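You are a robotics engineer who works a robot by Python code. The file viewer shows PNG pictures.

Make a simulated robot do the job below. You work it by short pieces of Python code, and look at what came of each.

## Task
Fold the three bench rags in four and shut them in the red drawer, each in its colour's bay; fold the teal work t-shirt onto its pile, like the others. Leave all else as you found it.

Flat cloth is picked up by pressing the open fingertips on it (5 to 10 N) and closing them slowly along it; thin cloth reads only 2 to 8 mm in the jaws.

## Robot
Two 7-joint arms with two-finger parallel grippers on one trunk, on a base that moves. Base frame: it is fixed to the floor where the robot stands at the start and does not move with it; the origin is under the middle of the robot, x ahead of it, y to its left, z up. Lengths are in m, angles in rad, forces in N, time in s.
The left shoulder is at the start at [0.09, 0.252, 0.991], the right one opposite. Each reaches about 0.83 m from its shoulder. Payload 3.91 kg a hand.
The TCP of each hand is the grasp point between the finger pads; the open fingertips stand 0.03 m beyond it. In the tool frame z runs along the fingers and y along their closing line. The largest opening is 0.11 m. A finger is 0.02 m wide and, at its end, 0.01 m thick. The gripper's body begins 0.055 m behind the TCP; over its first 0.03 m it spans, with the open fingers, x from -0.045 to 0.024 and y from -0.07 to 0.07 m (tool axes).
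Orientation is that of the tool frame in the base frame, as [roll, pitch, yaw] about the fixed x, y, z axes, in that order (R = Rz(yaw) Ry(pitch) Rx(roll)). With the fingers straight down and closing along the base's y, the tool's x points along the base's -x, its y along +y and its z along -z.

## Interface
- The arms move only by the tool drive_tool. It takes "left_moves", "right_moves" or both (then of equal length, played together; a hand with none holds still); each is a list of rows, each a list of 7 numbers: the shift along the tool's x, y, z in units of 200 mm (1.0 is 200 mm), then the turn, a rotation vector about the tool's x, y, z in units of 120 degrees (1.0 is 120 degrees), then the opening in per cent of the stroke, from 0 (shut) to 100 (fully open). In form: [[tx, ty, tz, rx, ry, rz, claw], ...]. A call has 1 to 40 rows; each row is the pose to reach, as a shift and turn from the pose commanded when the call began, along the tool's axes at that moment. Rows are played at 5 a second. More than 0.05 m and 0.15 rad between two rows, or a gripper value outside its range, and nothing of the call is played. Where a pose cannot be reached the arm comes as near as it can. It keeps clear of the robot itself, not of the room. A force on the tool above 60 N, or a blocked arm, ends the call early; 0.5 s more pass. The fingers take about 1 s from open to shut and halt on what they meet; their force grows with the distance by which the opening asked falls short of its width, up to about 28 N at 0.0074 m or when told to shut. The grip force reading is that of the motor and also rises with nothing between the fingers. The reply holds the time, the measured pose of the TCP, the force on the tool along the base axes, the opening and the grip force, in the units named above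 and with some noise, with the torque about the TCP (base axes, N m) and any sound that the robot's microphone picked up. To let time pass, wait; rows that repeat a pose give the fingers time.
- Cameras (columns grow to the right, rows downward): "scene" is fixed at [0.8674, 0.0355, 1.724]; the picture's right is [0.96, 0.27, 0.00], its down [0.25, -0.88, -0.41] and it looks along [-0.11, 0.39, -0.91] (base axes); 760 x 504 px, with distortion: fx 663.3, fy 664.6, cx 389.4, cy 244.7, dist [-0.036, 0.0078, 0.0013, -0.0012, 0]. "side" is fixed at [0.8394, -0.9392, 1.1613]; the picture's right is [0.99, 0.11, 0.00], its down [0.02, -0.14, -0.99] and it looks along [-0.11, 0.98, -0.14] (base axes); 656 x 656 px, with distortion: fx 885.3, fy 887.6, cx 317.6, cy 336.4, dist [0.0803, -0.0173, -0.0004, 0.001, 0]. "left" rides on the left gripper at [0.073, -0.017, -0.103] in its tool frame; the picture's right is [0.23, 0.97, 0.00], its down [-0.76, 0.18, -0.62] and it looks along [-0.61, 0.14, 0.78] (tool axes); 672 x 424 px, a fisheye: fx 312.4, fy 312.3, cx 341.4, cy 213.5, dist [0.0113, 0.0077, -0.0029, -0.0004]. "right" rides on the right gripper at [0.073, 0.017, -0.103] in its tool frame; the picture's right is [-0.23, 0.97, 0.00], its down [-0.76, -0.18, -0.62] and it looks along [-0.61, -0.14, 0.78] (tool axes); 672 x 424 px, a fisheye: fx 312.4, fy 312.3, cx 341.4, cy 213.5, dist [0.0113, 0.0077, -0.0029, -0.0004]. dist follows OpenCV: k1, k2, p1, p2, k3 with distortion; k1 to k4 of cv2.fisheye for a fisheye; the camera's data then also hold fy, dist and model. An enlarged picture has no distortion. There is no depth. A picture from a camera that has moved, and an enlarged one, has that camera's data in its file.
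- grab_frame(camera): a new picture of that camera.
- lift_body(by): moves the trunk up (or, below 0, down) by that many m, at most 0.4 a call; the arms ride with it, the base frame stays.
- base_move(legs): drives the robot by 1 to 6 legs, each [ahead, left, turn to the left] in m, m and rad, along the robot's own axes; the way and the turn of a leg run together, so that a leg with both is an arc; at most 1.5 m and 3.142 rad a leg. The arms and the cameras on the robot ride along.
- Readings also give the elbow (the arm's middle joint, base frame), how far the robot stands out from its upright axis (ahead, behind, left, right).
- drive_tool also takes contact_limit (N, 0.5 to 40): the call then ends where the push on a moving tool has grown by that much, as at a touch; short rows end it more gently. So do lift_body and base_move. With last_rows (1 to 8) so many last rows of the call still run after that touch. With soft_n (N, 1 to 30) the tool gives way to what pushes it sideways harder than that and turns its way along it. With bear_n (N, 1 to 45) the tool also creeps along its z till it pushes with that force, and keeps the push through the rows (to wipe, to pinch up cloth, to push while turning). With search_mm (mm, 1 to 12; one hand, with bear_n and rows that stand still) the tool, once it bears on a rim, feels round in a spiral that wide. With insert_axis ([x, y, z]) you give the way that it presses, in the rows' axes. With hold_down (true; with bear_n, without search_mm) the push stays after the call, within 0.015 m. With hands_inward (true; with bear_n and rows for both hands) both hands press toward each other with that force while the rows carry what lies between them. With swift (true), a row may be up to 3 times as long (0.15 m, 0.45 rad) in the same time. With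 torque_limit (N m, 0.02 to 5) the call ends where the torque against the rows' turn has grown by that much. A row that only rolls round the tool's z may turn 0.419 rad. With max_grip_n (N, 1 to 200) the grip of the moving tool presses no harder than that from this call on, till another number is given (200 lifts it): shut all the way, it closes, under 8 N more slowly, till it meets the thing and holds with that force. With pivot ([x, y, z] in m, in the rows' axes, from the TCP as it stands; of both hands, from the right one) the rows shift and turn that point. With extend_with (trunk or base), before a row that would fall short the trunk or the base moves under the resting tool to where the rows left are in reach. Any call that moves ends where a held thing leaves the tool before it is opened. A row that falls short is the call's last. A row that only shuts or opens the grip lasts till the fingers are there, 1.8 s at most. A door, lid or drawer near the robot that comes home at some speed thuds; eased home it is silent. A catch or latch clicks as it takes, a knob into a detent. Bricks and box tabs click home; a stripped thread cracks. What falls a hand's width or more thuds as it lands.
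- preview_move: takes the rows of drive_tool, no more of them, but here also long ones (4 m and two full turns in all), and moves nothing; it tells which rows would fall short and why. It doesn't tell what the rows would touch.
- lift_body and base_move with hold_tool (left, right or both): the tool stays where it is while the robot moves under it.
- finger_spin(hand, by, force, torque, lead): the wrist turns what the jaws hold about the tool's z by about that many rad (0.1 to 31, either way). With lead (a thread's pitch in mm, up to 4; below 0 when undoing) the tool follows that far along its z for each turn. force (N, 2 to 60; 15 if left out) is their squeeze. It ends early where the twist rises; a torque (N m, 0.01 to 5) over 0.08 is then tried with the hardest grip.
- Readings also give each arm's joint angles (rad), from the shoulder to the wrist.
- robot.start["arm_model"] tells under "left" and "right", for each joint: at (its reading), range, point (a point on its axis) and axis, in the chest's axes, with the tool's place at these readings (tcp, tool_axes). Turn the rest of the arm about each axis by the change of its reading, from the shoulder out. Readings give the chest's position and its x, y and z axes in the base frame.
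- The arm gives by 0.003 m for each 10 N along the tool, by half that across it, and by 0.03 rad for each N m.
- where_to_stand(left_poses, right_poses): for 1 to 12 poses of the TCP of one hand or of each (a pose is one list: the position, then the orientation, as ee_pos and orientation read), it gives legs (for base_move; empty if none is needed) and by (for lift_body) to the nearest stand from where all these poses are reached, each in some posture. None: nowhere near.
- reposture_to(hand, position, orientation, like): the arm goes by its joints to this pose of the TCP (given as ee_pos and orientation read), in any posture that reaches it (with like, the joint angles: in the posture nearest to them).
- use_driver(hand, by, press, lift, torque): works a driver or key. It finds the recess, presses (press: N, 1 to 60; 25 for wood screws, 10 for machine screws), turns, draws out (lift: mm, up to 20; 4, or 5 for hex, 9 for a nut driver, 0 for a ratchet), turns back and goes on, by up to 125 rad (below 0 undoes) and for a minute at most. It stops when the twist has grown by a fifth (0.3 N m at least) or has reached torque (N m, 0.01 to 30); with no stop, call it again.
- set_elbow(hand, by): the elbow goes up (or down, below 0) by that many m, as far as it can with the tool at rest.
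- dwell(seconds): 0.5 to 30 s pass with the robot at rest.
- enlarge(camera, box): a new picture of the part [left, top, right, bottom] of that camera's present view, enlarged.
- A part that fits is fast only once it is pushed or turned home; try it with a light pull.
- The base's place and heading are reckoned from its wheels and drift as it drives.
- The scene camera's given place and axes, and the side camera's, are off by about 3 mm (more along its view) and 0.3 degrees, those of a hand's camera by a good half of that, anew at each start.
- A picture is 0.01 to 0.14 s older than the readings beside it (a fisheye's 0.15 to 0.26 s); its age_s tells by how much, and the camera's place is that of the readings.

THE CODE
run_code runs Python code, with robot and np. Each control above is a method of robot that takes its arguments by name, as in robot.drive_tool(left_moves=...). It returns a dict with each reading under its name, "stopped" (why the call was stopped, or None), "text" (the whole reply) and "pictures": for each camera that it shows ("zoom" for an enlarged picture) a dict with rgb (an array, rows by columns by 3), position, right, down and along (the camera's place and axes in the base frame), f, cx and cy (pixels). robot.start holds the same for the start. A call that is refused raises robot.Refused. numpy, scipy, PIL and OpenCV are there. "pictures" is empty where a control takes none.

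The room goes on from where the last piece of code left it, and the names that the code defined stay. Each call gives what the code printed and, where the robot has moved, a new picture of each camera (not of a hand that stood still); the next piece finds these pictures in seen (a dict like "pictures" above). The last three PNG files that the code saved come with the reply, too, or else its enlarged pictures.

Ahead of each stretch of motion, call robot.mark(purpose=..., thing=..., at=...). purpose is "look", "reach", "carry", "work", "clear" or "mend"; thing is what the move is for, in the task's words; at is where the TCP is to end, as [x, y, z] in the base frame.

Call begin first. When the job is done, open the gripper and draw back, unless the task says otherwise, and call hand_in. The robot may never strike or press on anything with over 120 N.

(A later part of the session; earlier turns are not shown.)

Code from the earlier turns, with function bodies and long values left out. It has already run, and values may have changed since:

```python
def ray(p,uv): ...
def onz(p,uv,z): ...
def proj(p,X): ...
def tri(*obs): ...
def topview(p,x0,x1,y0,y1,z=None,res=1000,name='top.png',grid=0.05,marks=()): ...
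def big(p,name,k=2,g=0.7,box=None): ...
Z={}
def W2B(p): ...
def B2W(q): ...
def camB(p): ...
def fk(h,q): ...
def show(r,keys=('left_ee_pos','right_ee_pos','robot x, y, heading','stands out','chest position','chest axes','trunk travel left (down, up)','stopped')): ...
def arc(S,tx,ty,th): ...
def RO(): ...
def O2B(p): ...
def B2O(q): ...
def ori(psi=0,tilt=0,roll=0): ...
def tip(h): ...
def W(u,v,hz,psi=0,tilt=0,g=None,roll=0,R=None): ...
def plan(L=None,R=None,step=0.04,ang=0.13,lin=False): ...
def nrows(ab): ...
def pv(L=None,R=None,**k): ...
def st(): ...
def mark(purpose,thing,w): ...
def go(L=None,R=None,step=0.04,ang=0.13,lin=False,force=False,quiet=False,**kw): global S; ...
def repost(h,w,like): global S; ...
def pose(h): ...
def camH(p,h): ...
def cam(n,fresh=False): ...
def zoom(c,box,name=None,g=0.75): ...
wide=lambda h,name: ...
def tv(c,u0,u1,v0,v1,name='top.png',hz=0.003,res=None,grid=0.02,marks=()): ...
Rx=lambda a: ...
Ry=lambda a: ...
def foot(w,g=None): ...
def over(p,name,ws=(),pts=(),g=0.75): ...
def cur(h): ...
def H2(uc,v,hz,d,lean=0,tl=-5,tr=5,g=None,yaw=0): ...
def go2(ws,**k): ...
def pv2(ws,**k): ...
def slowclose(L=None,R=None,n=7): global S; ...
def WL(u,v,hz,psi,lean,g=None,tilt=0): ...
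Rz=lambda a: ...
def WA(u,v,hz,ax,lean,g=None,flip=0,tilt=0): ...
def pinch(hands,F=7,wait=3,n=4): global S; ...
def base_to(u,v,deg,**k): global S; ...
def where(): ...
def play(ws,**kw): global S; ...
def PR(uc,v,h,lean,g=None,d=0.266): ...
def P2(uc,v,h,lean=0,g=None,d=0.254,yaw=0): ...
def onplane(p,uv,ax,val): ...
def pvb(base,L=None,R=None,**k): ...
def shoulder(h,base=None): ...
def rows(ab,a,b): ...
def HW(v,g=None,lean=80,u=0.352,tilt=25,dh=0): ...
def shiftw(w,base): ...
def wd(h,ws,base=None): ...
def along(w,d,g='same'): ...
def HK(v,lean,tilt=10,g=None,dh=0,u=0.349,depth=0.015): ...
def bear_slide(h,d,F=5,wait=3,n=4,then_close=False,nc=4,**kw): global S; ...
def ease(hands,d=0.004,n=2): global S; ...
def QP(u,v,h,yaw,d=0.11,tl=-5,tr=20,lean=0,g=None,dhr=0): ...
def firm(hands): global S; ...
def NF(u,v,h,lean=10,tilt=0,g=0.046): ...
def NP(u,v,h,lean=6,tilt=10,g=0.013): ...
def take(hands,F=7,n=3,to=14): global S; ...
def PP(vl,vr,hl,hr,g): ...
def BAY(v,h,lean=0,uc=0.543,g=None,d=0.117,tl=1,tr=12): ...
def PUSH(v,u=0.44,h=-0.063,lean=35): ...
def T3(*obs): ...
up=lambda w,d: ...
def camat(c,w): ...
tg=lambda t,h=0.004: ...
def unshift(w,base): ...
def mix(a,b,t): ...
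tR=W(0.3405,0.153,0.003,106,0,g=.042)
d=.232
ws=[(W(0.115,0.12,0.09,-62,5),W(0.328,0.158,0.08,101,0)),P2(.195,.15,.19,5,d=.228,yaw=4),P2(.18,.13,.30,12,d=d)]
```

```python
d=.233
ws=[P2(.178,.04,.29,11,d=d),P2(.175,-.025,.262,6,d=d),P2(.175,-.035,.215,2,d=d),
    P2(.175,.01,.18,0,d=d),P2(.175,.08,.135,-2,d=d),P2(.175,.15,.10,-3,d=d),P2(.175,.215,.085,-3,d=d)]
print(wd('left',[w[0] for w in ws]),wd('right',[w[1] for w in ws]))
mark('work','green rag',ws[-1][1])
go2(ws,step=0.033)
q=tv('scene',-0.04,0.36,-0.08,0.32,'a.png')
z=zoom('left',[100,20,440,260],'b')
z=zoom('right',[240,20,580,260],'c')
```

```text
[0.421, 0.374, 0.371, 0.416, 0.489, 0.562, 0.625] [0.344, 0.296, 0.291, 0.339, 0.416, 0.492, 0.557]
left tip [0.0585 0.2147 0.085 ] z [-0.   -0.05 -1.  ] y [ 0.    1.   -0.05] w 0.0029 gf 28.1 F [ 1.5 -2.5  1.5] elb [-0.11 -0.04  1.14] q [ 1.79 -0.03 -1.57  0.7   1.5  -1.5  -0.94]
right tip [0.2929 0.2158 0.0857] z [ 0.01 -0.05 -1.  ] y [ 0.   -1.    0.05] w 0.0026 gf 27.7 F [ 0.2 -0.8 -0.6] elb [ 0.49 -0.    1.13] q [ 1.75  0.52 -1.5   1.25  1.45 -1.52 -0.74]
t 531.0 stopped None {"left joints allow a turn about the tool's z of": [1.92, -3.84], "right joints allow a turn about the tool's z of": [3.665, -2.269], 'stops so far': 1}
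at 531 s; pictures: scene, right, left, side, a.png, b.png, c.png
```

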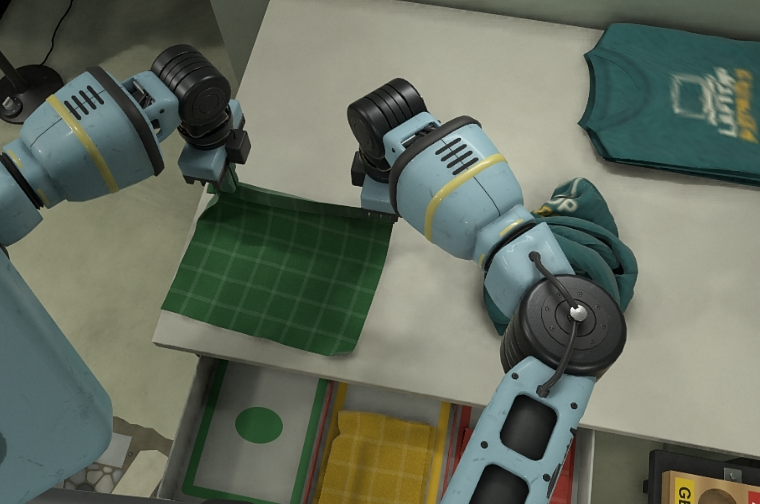

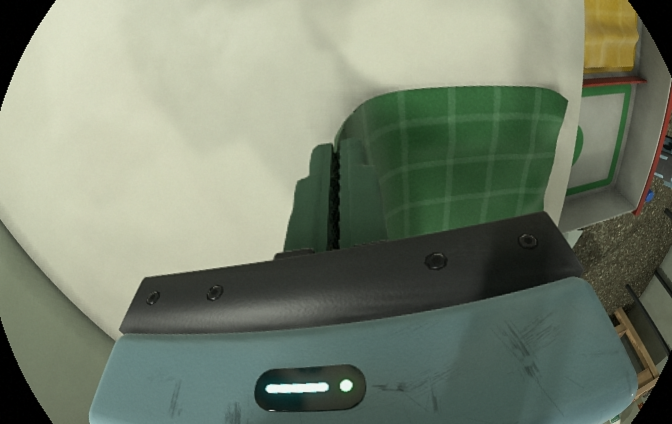

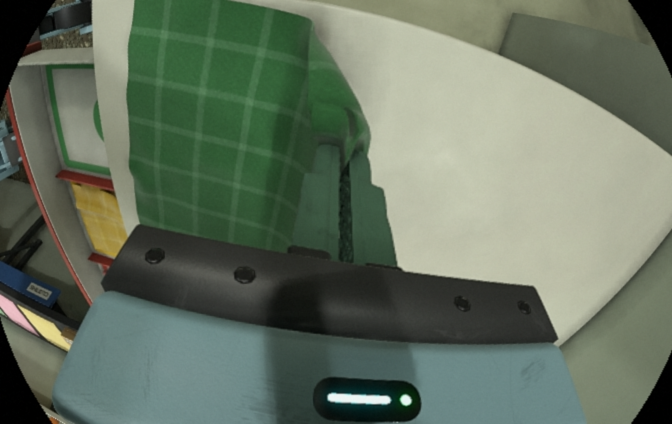

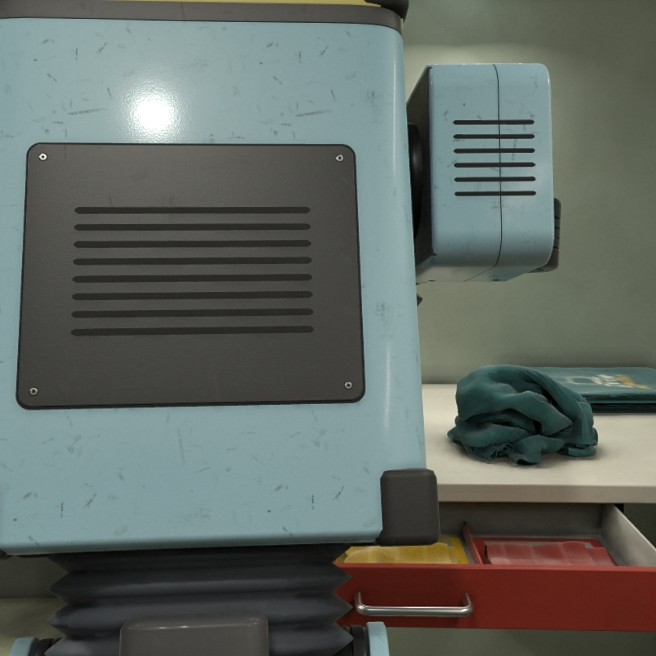

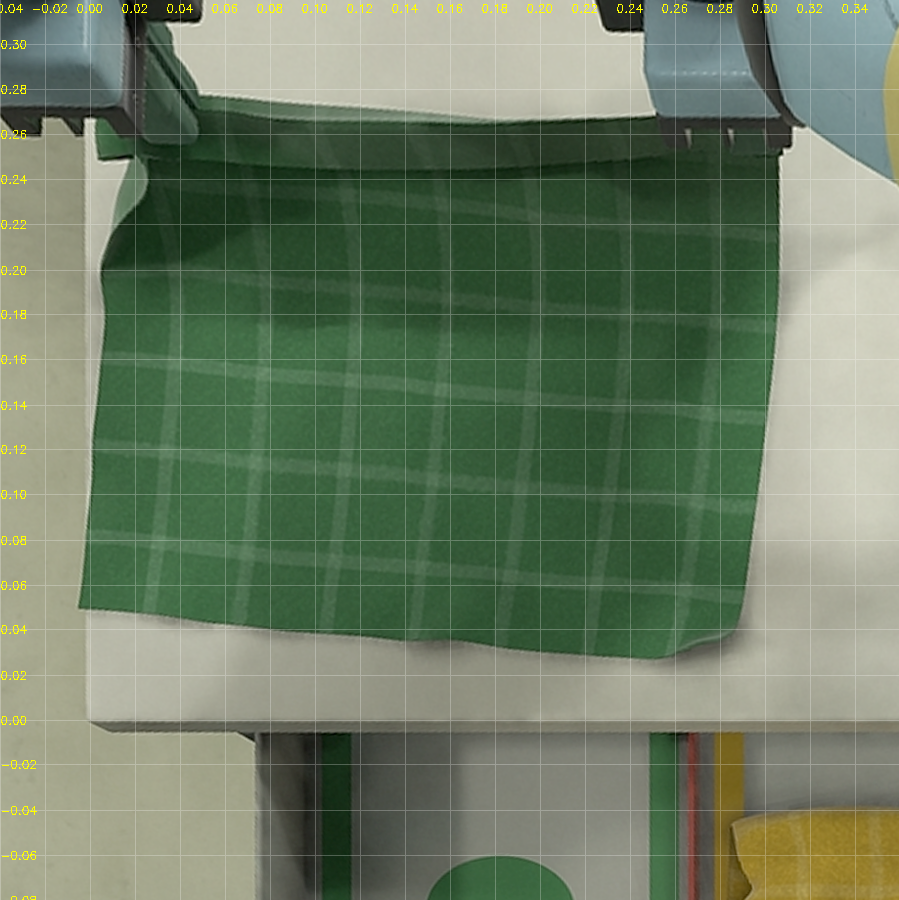

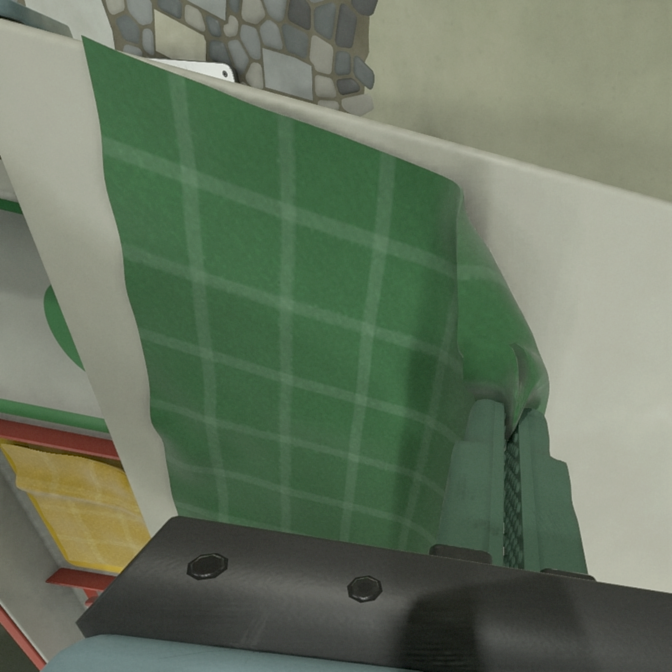

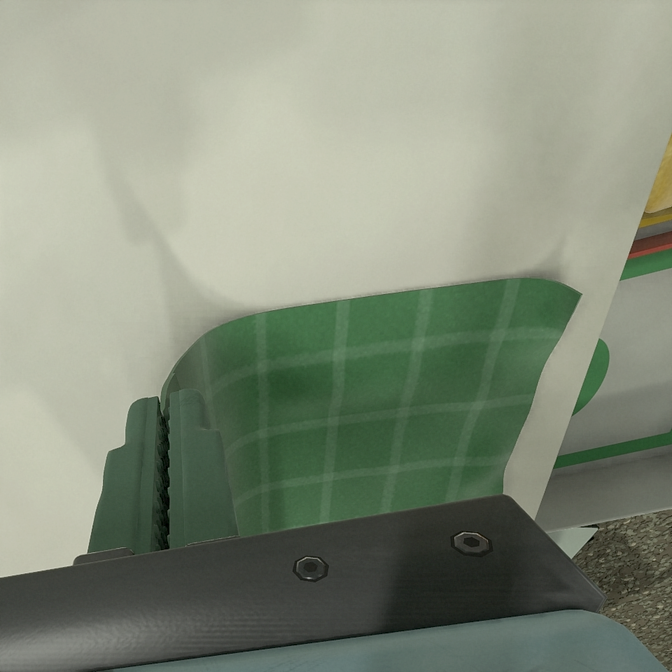

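```python
q=tv('left',-0.04,0.24,-0.02,0.26,'a.png',grid=0.01)
q=tv('right',0.08,0.36,-0.02,0.26,'b.png',grid=0.01)
```

```text
at 531 s; pictures: a.png, b.png
```

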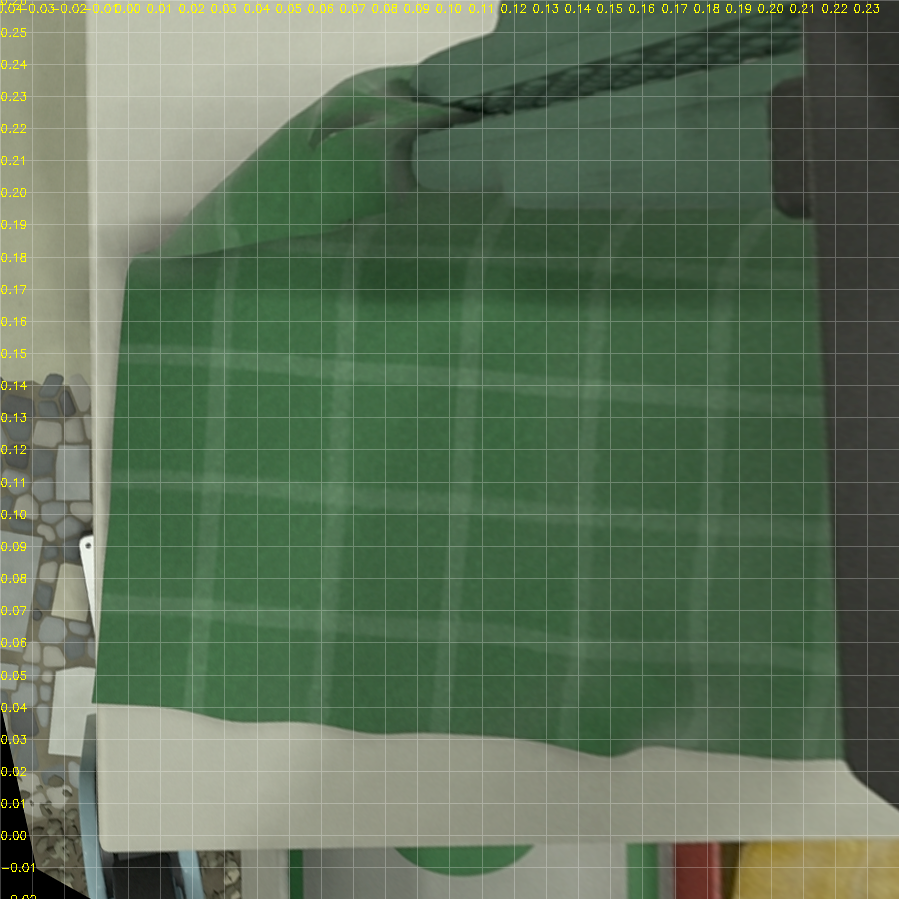

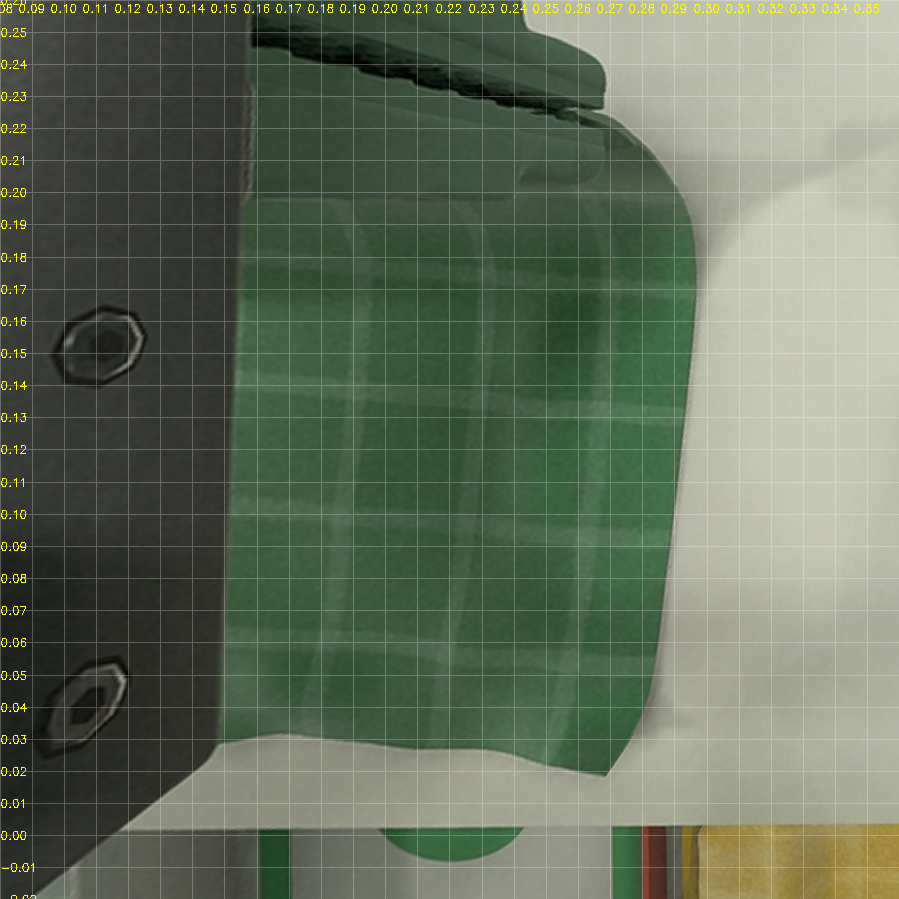

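```python
d=.2325
ws=[P2(.172,.19,.093,-6,d=d,yaw=-2),P2(.167,.152,.083,-10,d=d,yaw=-4.5),P2(.163,.12,.056,-14,d=d,yaw=-6),P2(.161,.10,.03,-17,d=d,yaw=-7),P2(.160,.092,.016,-18,d=d,yaw=-7)]
print(wd('left',[w[0] for w in ws]))
mark('work','green rag',ws[-1][1])
go2(ws,step=0.02)
q=tv('scene',-0.04,0.36,-0.08,0.32,'a.png')
q=tv('left',-0.04,0.18,-0.0,0.22,'b.png',grid=0.01)
q=tv('right',0.12,0.34,-0.02,0.20,'c.png',grid=0.01)
```

```text
[0.615, 0.599, 0.591, 0.592, 0.592]
left tip [0.044  0.1062 0.0157] z [-0.04 -0.31 -0.95] y [ 0.12  0.94 -0.31] w 0.0029 gf 27.7 F [ 0.7 -2.3  1.6] elb [-0.16 -0.05  1.09] q [ 1.65  0.12 -1.6   1.02  1.56 -1.61 -0.89]
right tip [0.2738 0.0775 0.016 ] z [-0.04 -0.31 -0.95] y [-0.12 -0.94  0.31] w 0.0026 gf 28.5 F [ 0.3 -0.4 -0.5] elb [ 0.53 -0.03  1.08] q [ 1.57  0.62 -1.53  1.56  1.56 -1.52 -0.42]
t 533.5 stopped None {"left joints allow a turn about the tool's z of": [2.094, -3.84], "right joints allow a turn about the tool's z of": [3.316, -2.443], 'stops so far': 1}
at 534 s; pictures: scene, right, left, side, a.png, b.png, c.png
```

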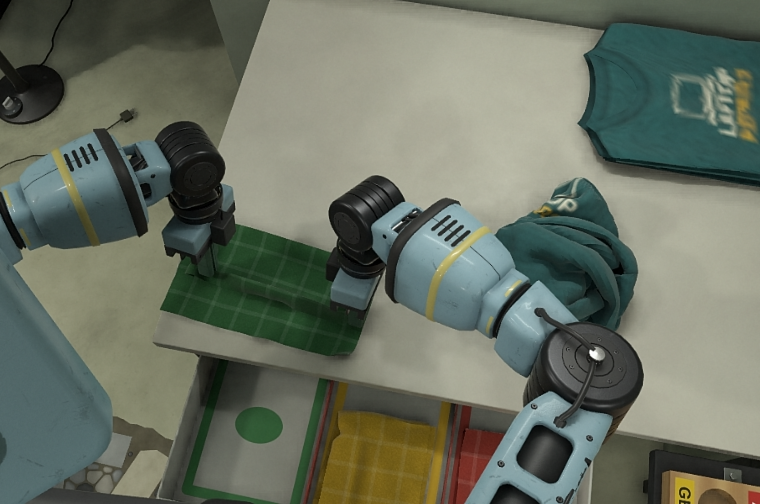

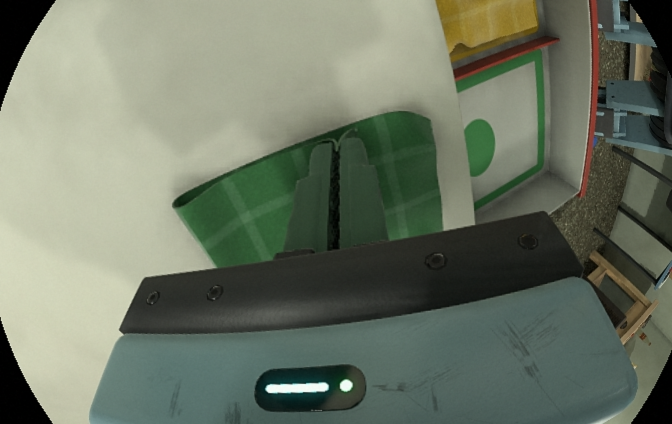

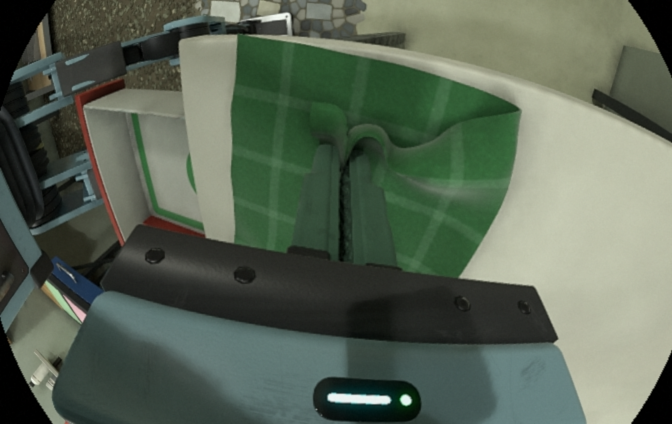

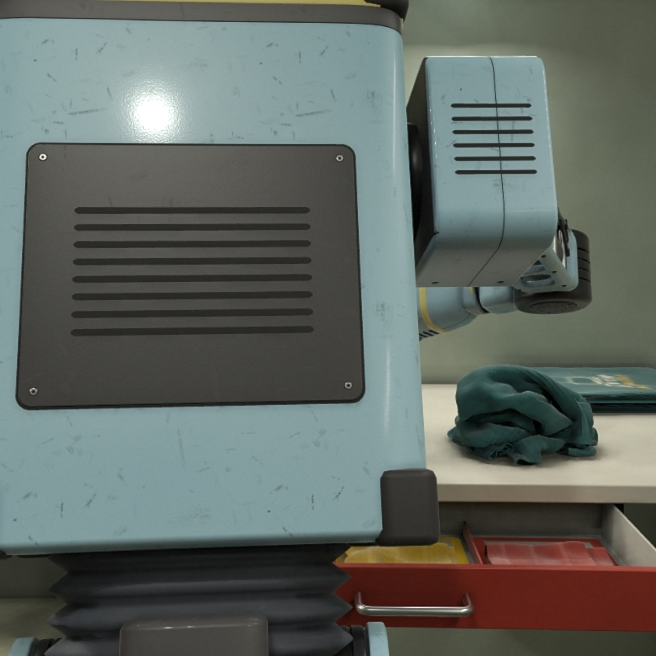

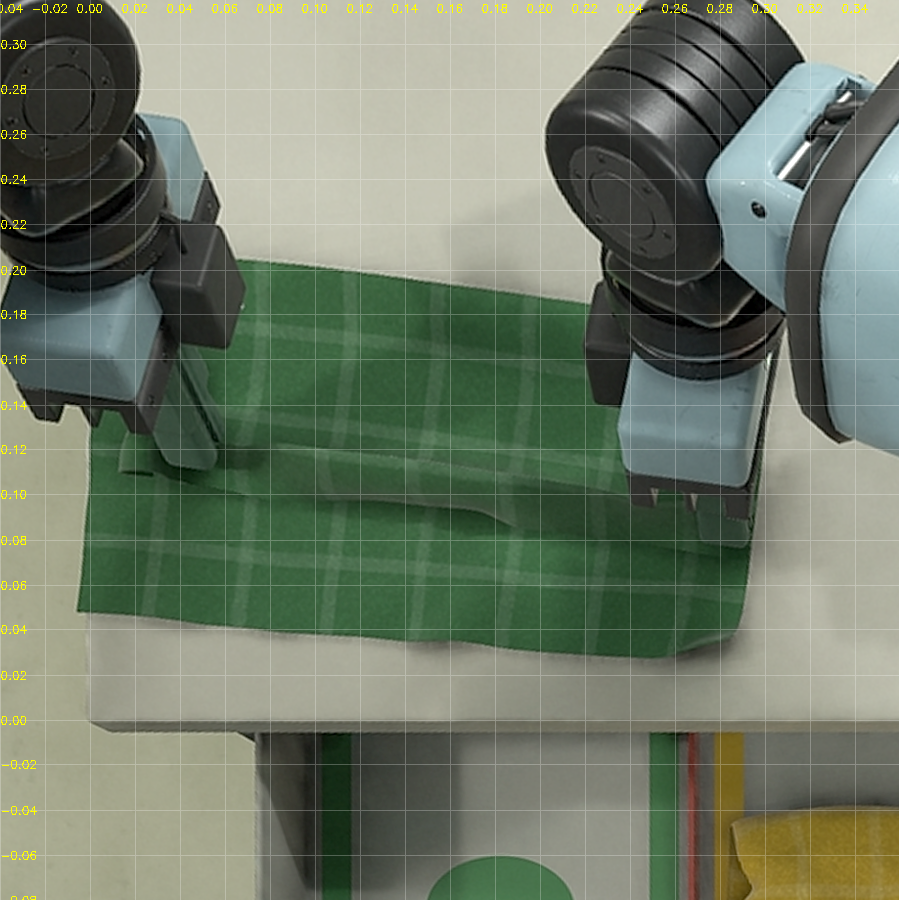

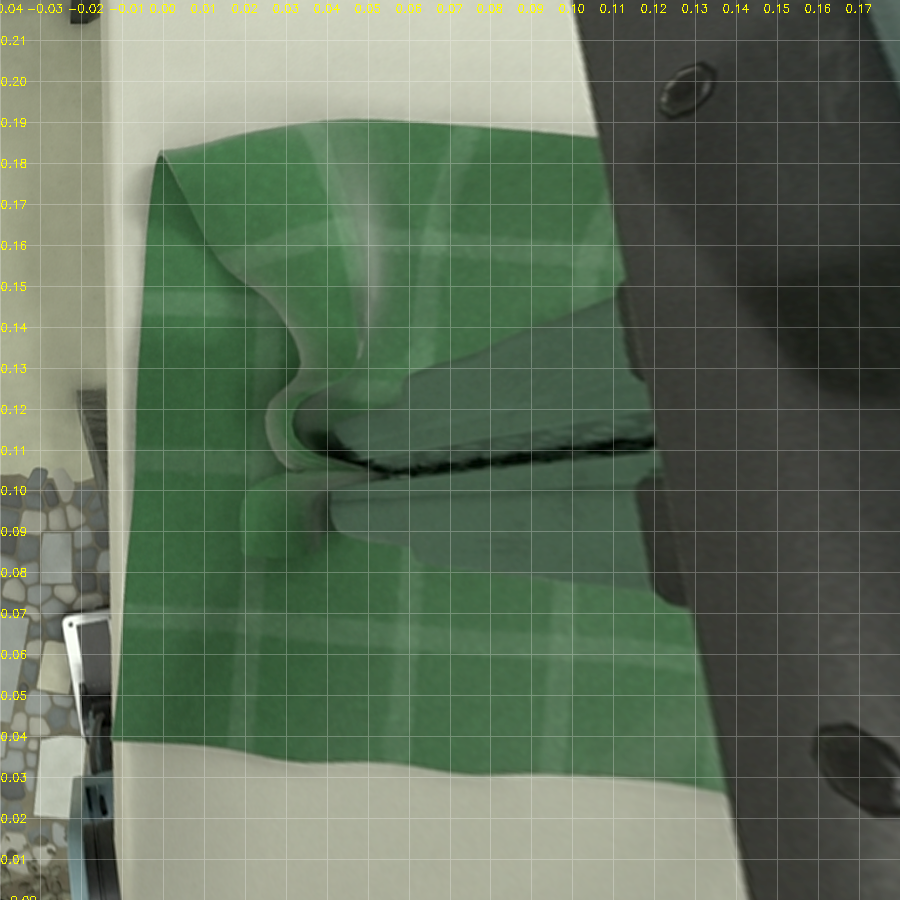

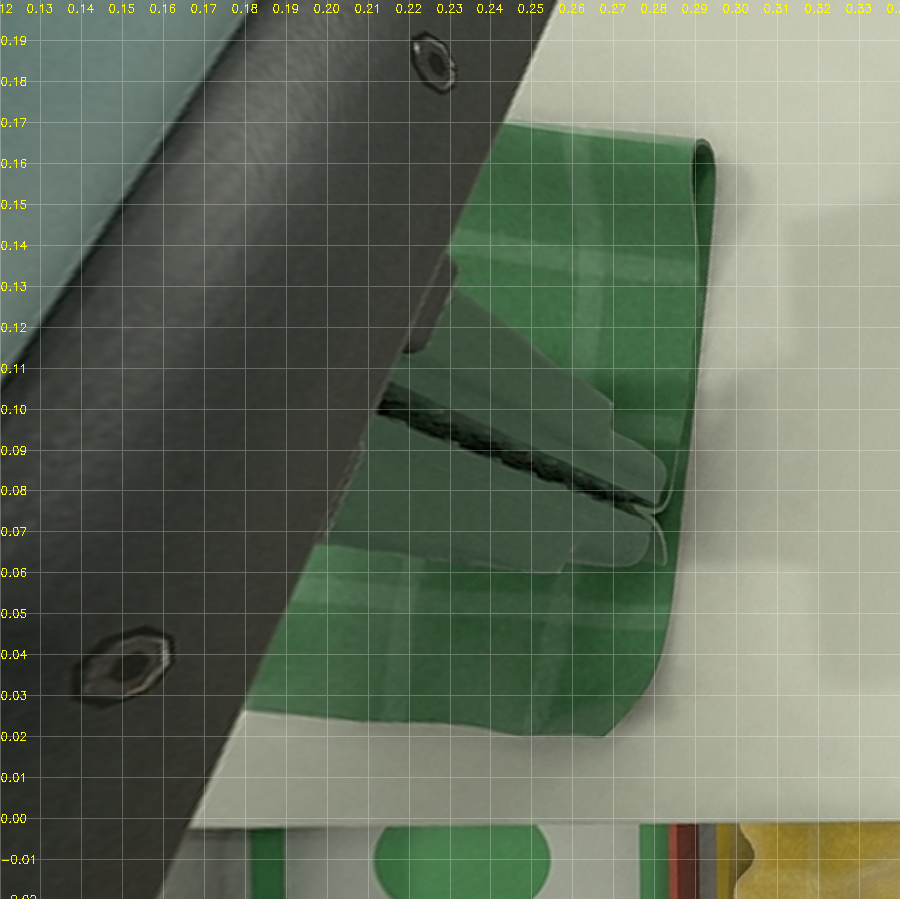

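```python
ws=[P2(.1595,.089,.016,-18,g=.02,d=d,yaw=-7),P2(.159,.084,.017,-18,g=.03,d=d,yaw=-7),P2(.158,.075,.036,-15,g=.036,d=d,yaw=-7),P2(.158,.078,.062,-8,g=.042,d=d,yaw=-6)]
mark('clear','green rag',ws[-1][1])
go2(ws,step=0.03)
q=tv('scene',-0.04,0.36,-0.08,0.32,'a.png')
z=zoom('left',[190,20,500,260],'b')
z=zoom('right',[180,20,490,260],'c')
```

```text
left tip [0.0428 0.0907 0.0621] z [-0.02 -0.14 -0.99] y [ 0.1   0.99 -0.14] w 0.0423 gf 0.0 F [ 0.9 -2.7  1.7] elb [-0.22 -0.05  1.12] q [ 1.73  0.29 -1.6   1.43  1.49 -1.54 -0.63]
right tip [0.2744 0.0662 0.062 ] z [-0.01 -0.14 -0.99] y [-0.11 -0.98  0.14] w 0.042 gf 0.0 F [ 0.5 -0.7 -0.8] elb [ 0.55 -0.04  1.11] q [ 1.64  0.71 -1.51  1.83  1.45 -1.53 -0.25]
t 534.8 stopped None {"left joints allow a turn about the tool's z of": [2.269, -3.665], "right joints allow a turn about the tool's z of": [3.316, -2.618], 'stops so far': 1}
at 535 s; pictures: scene, right, left, side, a.png, b.png, c.png
```

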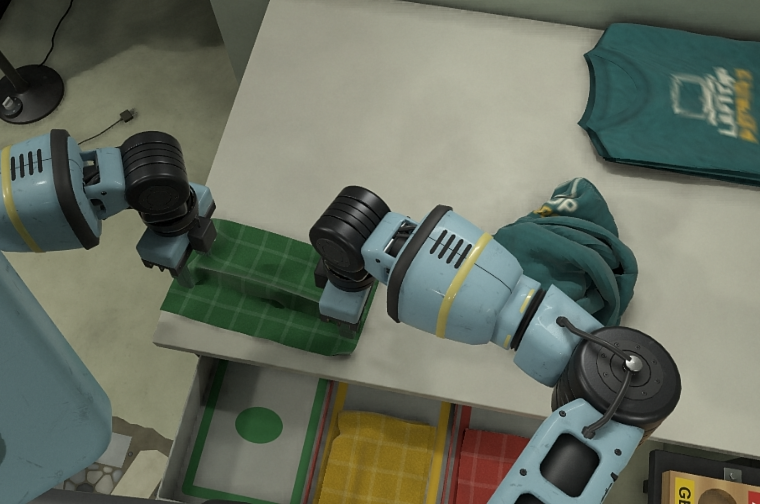

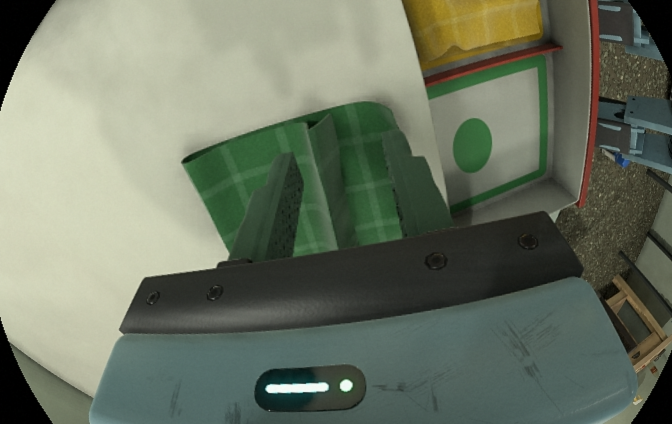

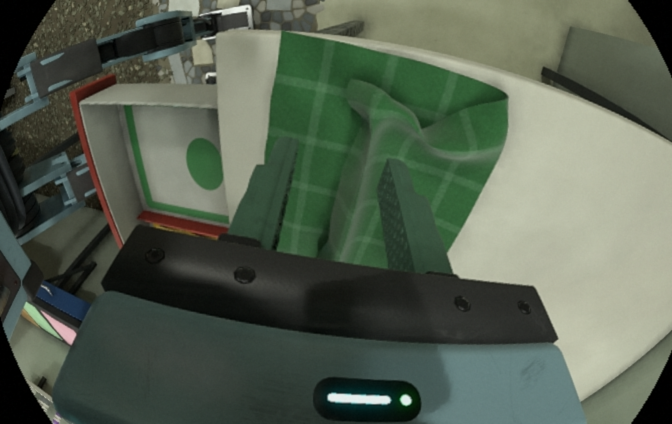

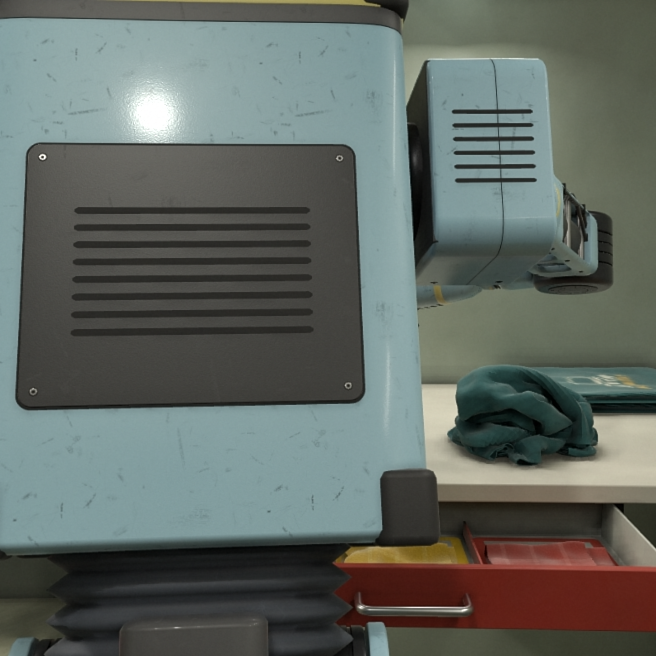

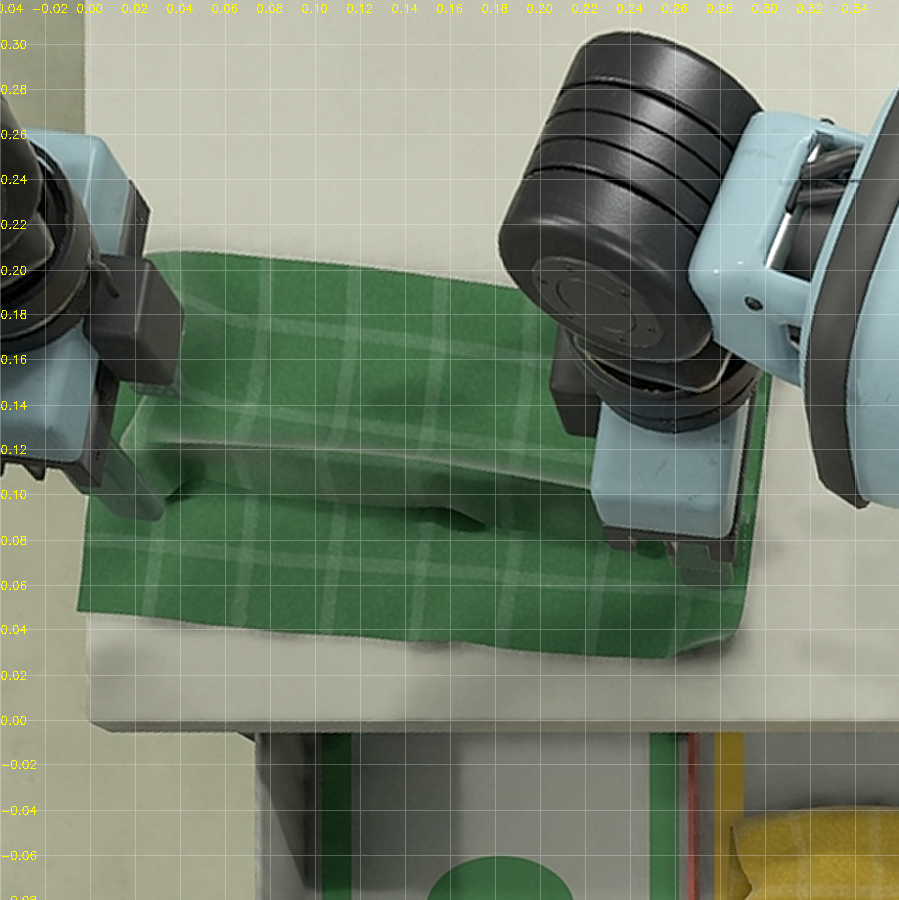

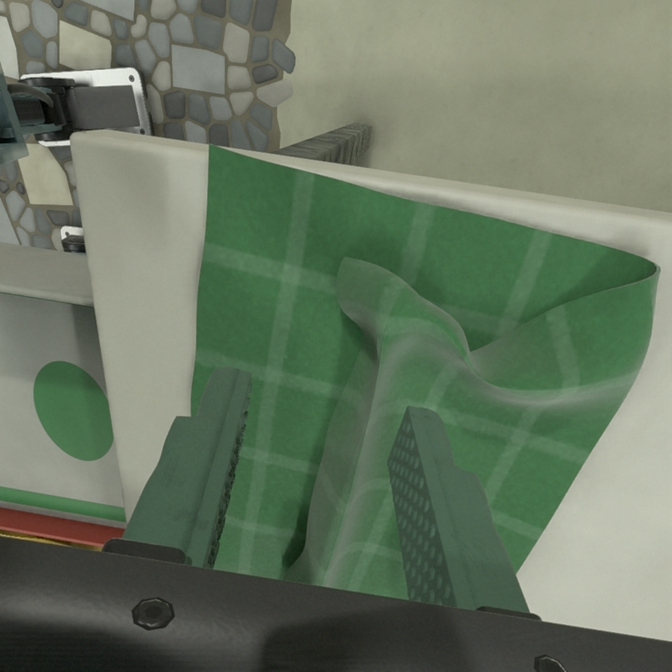

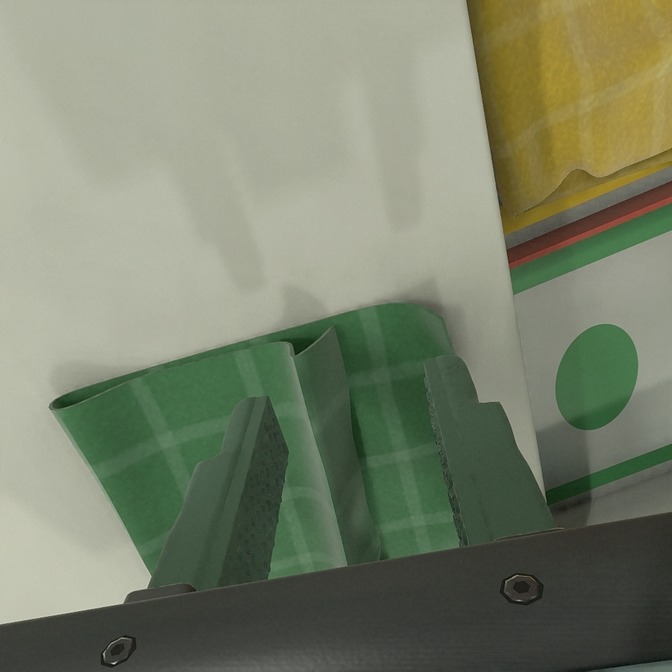

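```python
z=zoom('left',[320,60,470,200],'a')
q=tv('left',-0.03,0.17,0.01,0.21,'b.png',grid=0.01)
q=tv('right',0.12,0.32,0.0,0.20,'c.png',grid=0.01)
Z['gl1']=z
```

```text
at 535 s; pictures: a.png, b.png, c.png
```

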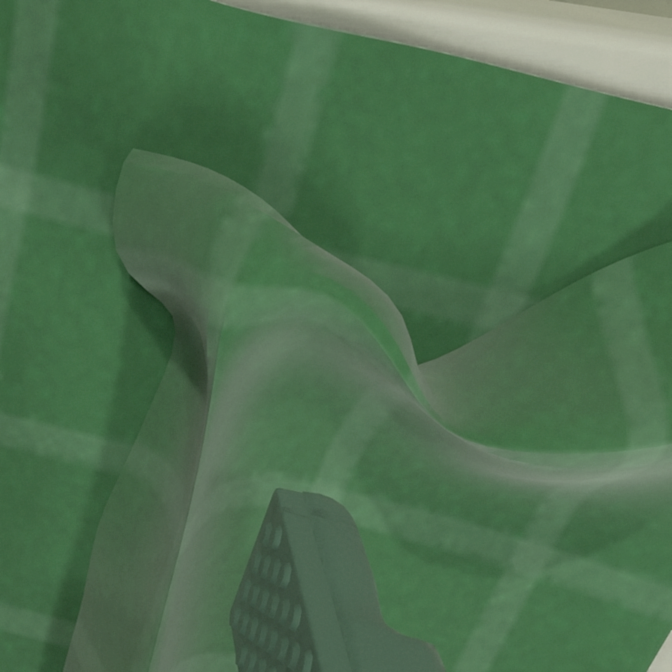

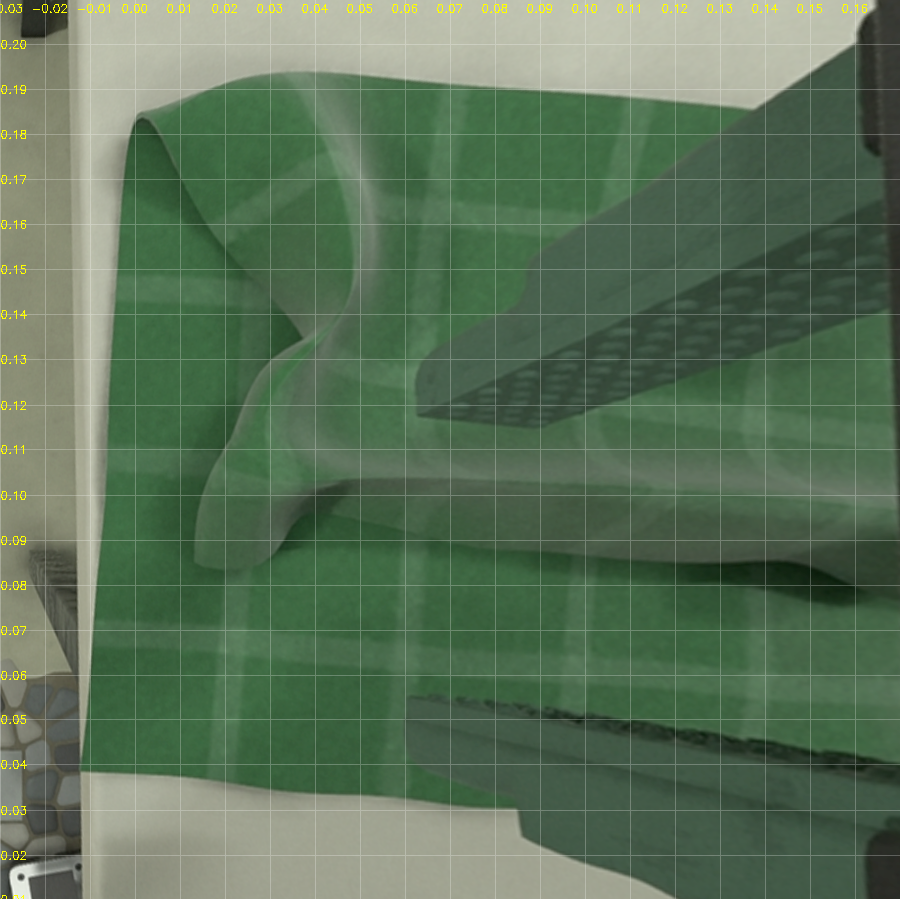

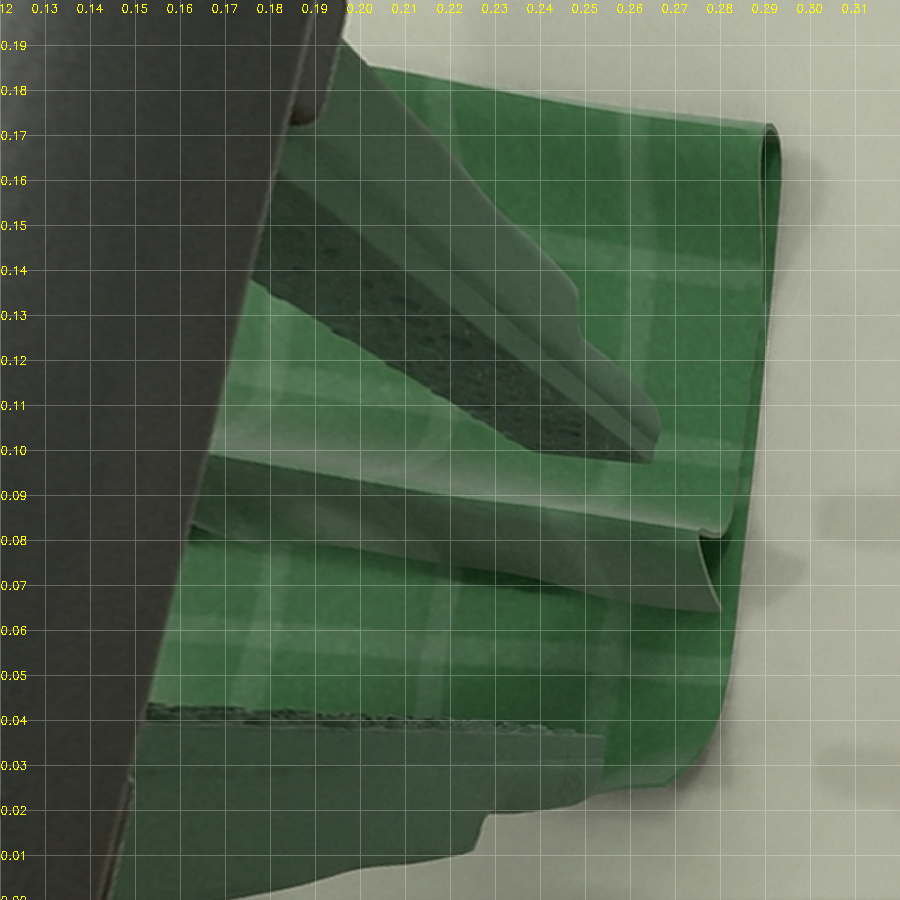

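```python
tL=W(0.070,0.113,0.003,-95,0,g=.028);tR=W(0.258,0.092,0.0045,83,0,g=.028)
mark('mend','green rag',tR)
go(L=[up(tL,0.03),tL],R=[up(tR,0.03),tR],step=0.014)
z=zoom('left',[270,80,450,220],'a')
z=zoom('right',[240,80,420,220],'b')
q=tv('scene',-0.04,0.36,-0.08,0.32,'c.png')
```

```text
left tip [0.0703 0.1124 0.0034] z [-0.  0. -1.] y [0.09 1.   0.  ] w 0.0275 gf 0.1 F [ 1.4 -2.7  1.9] elb [-0.19 -0.06  1.09] q [ 1.64  0.21 -1.65  1.35  1.31 -1.38 -0.59]
right tip [0.2578 0.0917 0.0047] z [-0.   -0.01 -1.  ] y [-0.12 -0.99  0.01] w 0.0267 gf 0.0 F [ 0.3 -0.5  0. ] elb [ 0.53 -0.03  1.09] q [ 1.57  0.64 -1.58  1.74  1.24 -1.4  -0.21]
t 536.9 stopped None {"left joints allow a turn about the tool's z of": [2.443, -4.189], "right joints allow a turn about the tool's z of": [3.316, -2.793], 'stops so far': 1}
at 537 s; pictures: scene, right, left, side, a.png, b.png, c.png
```

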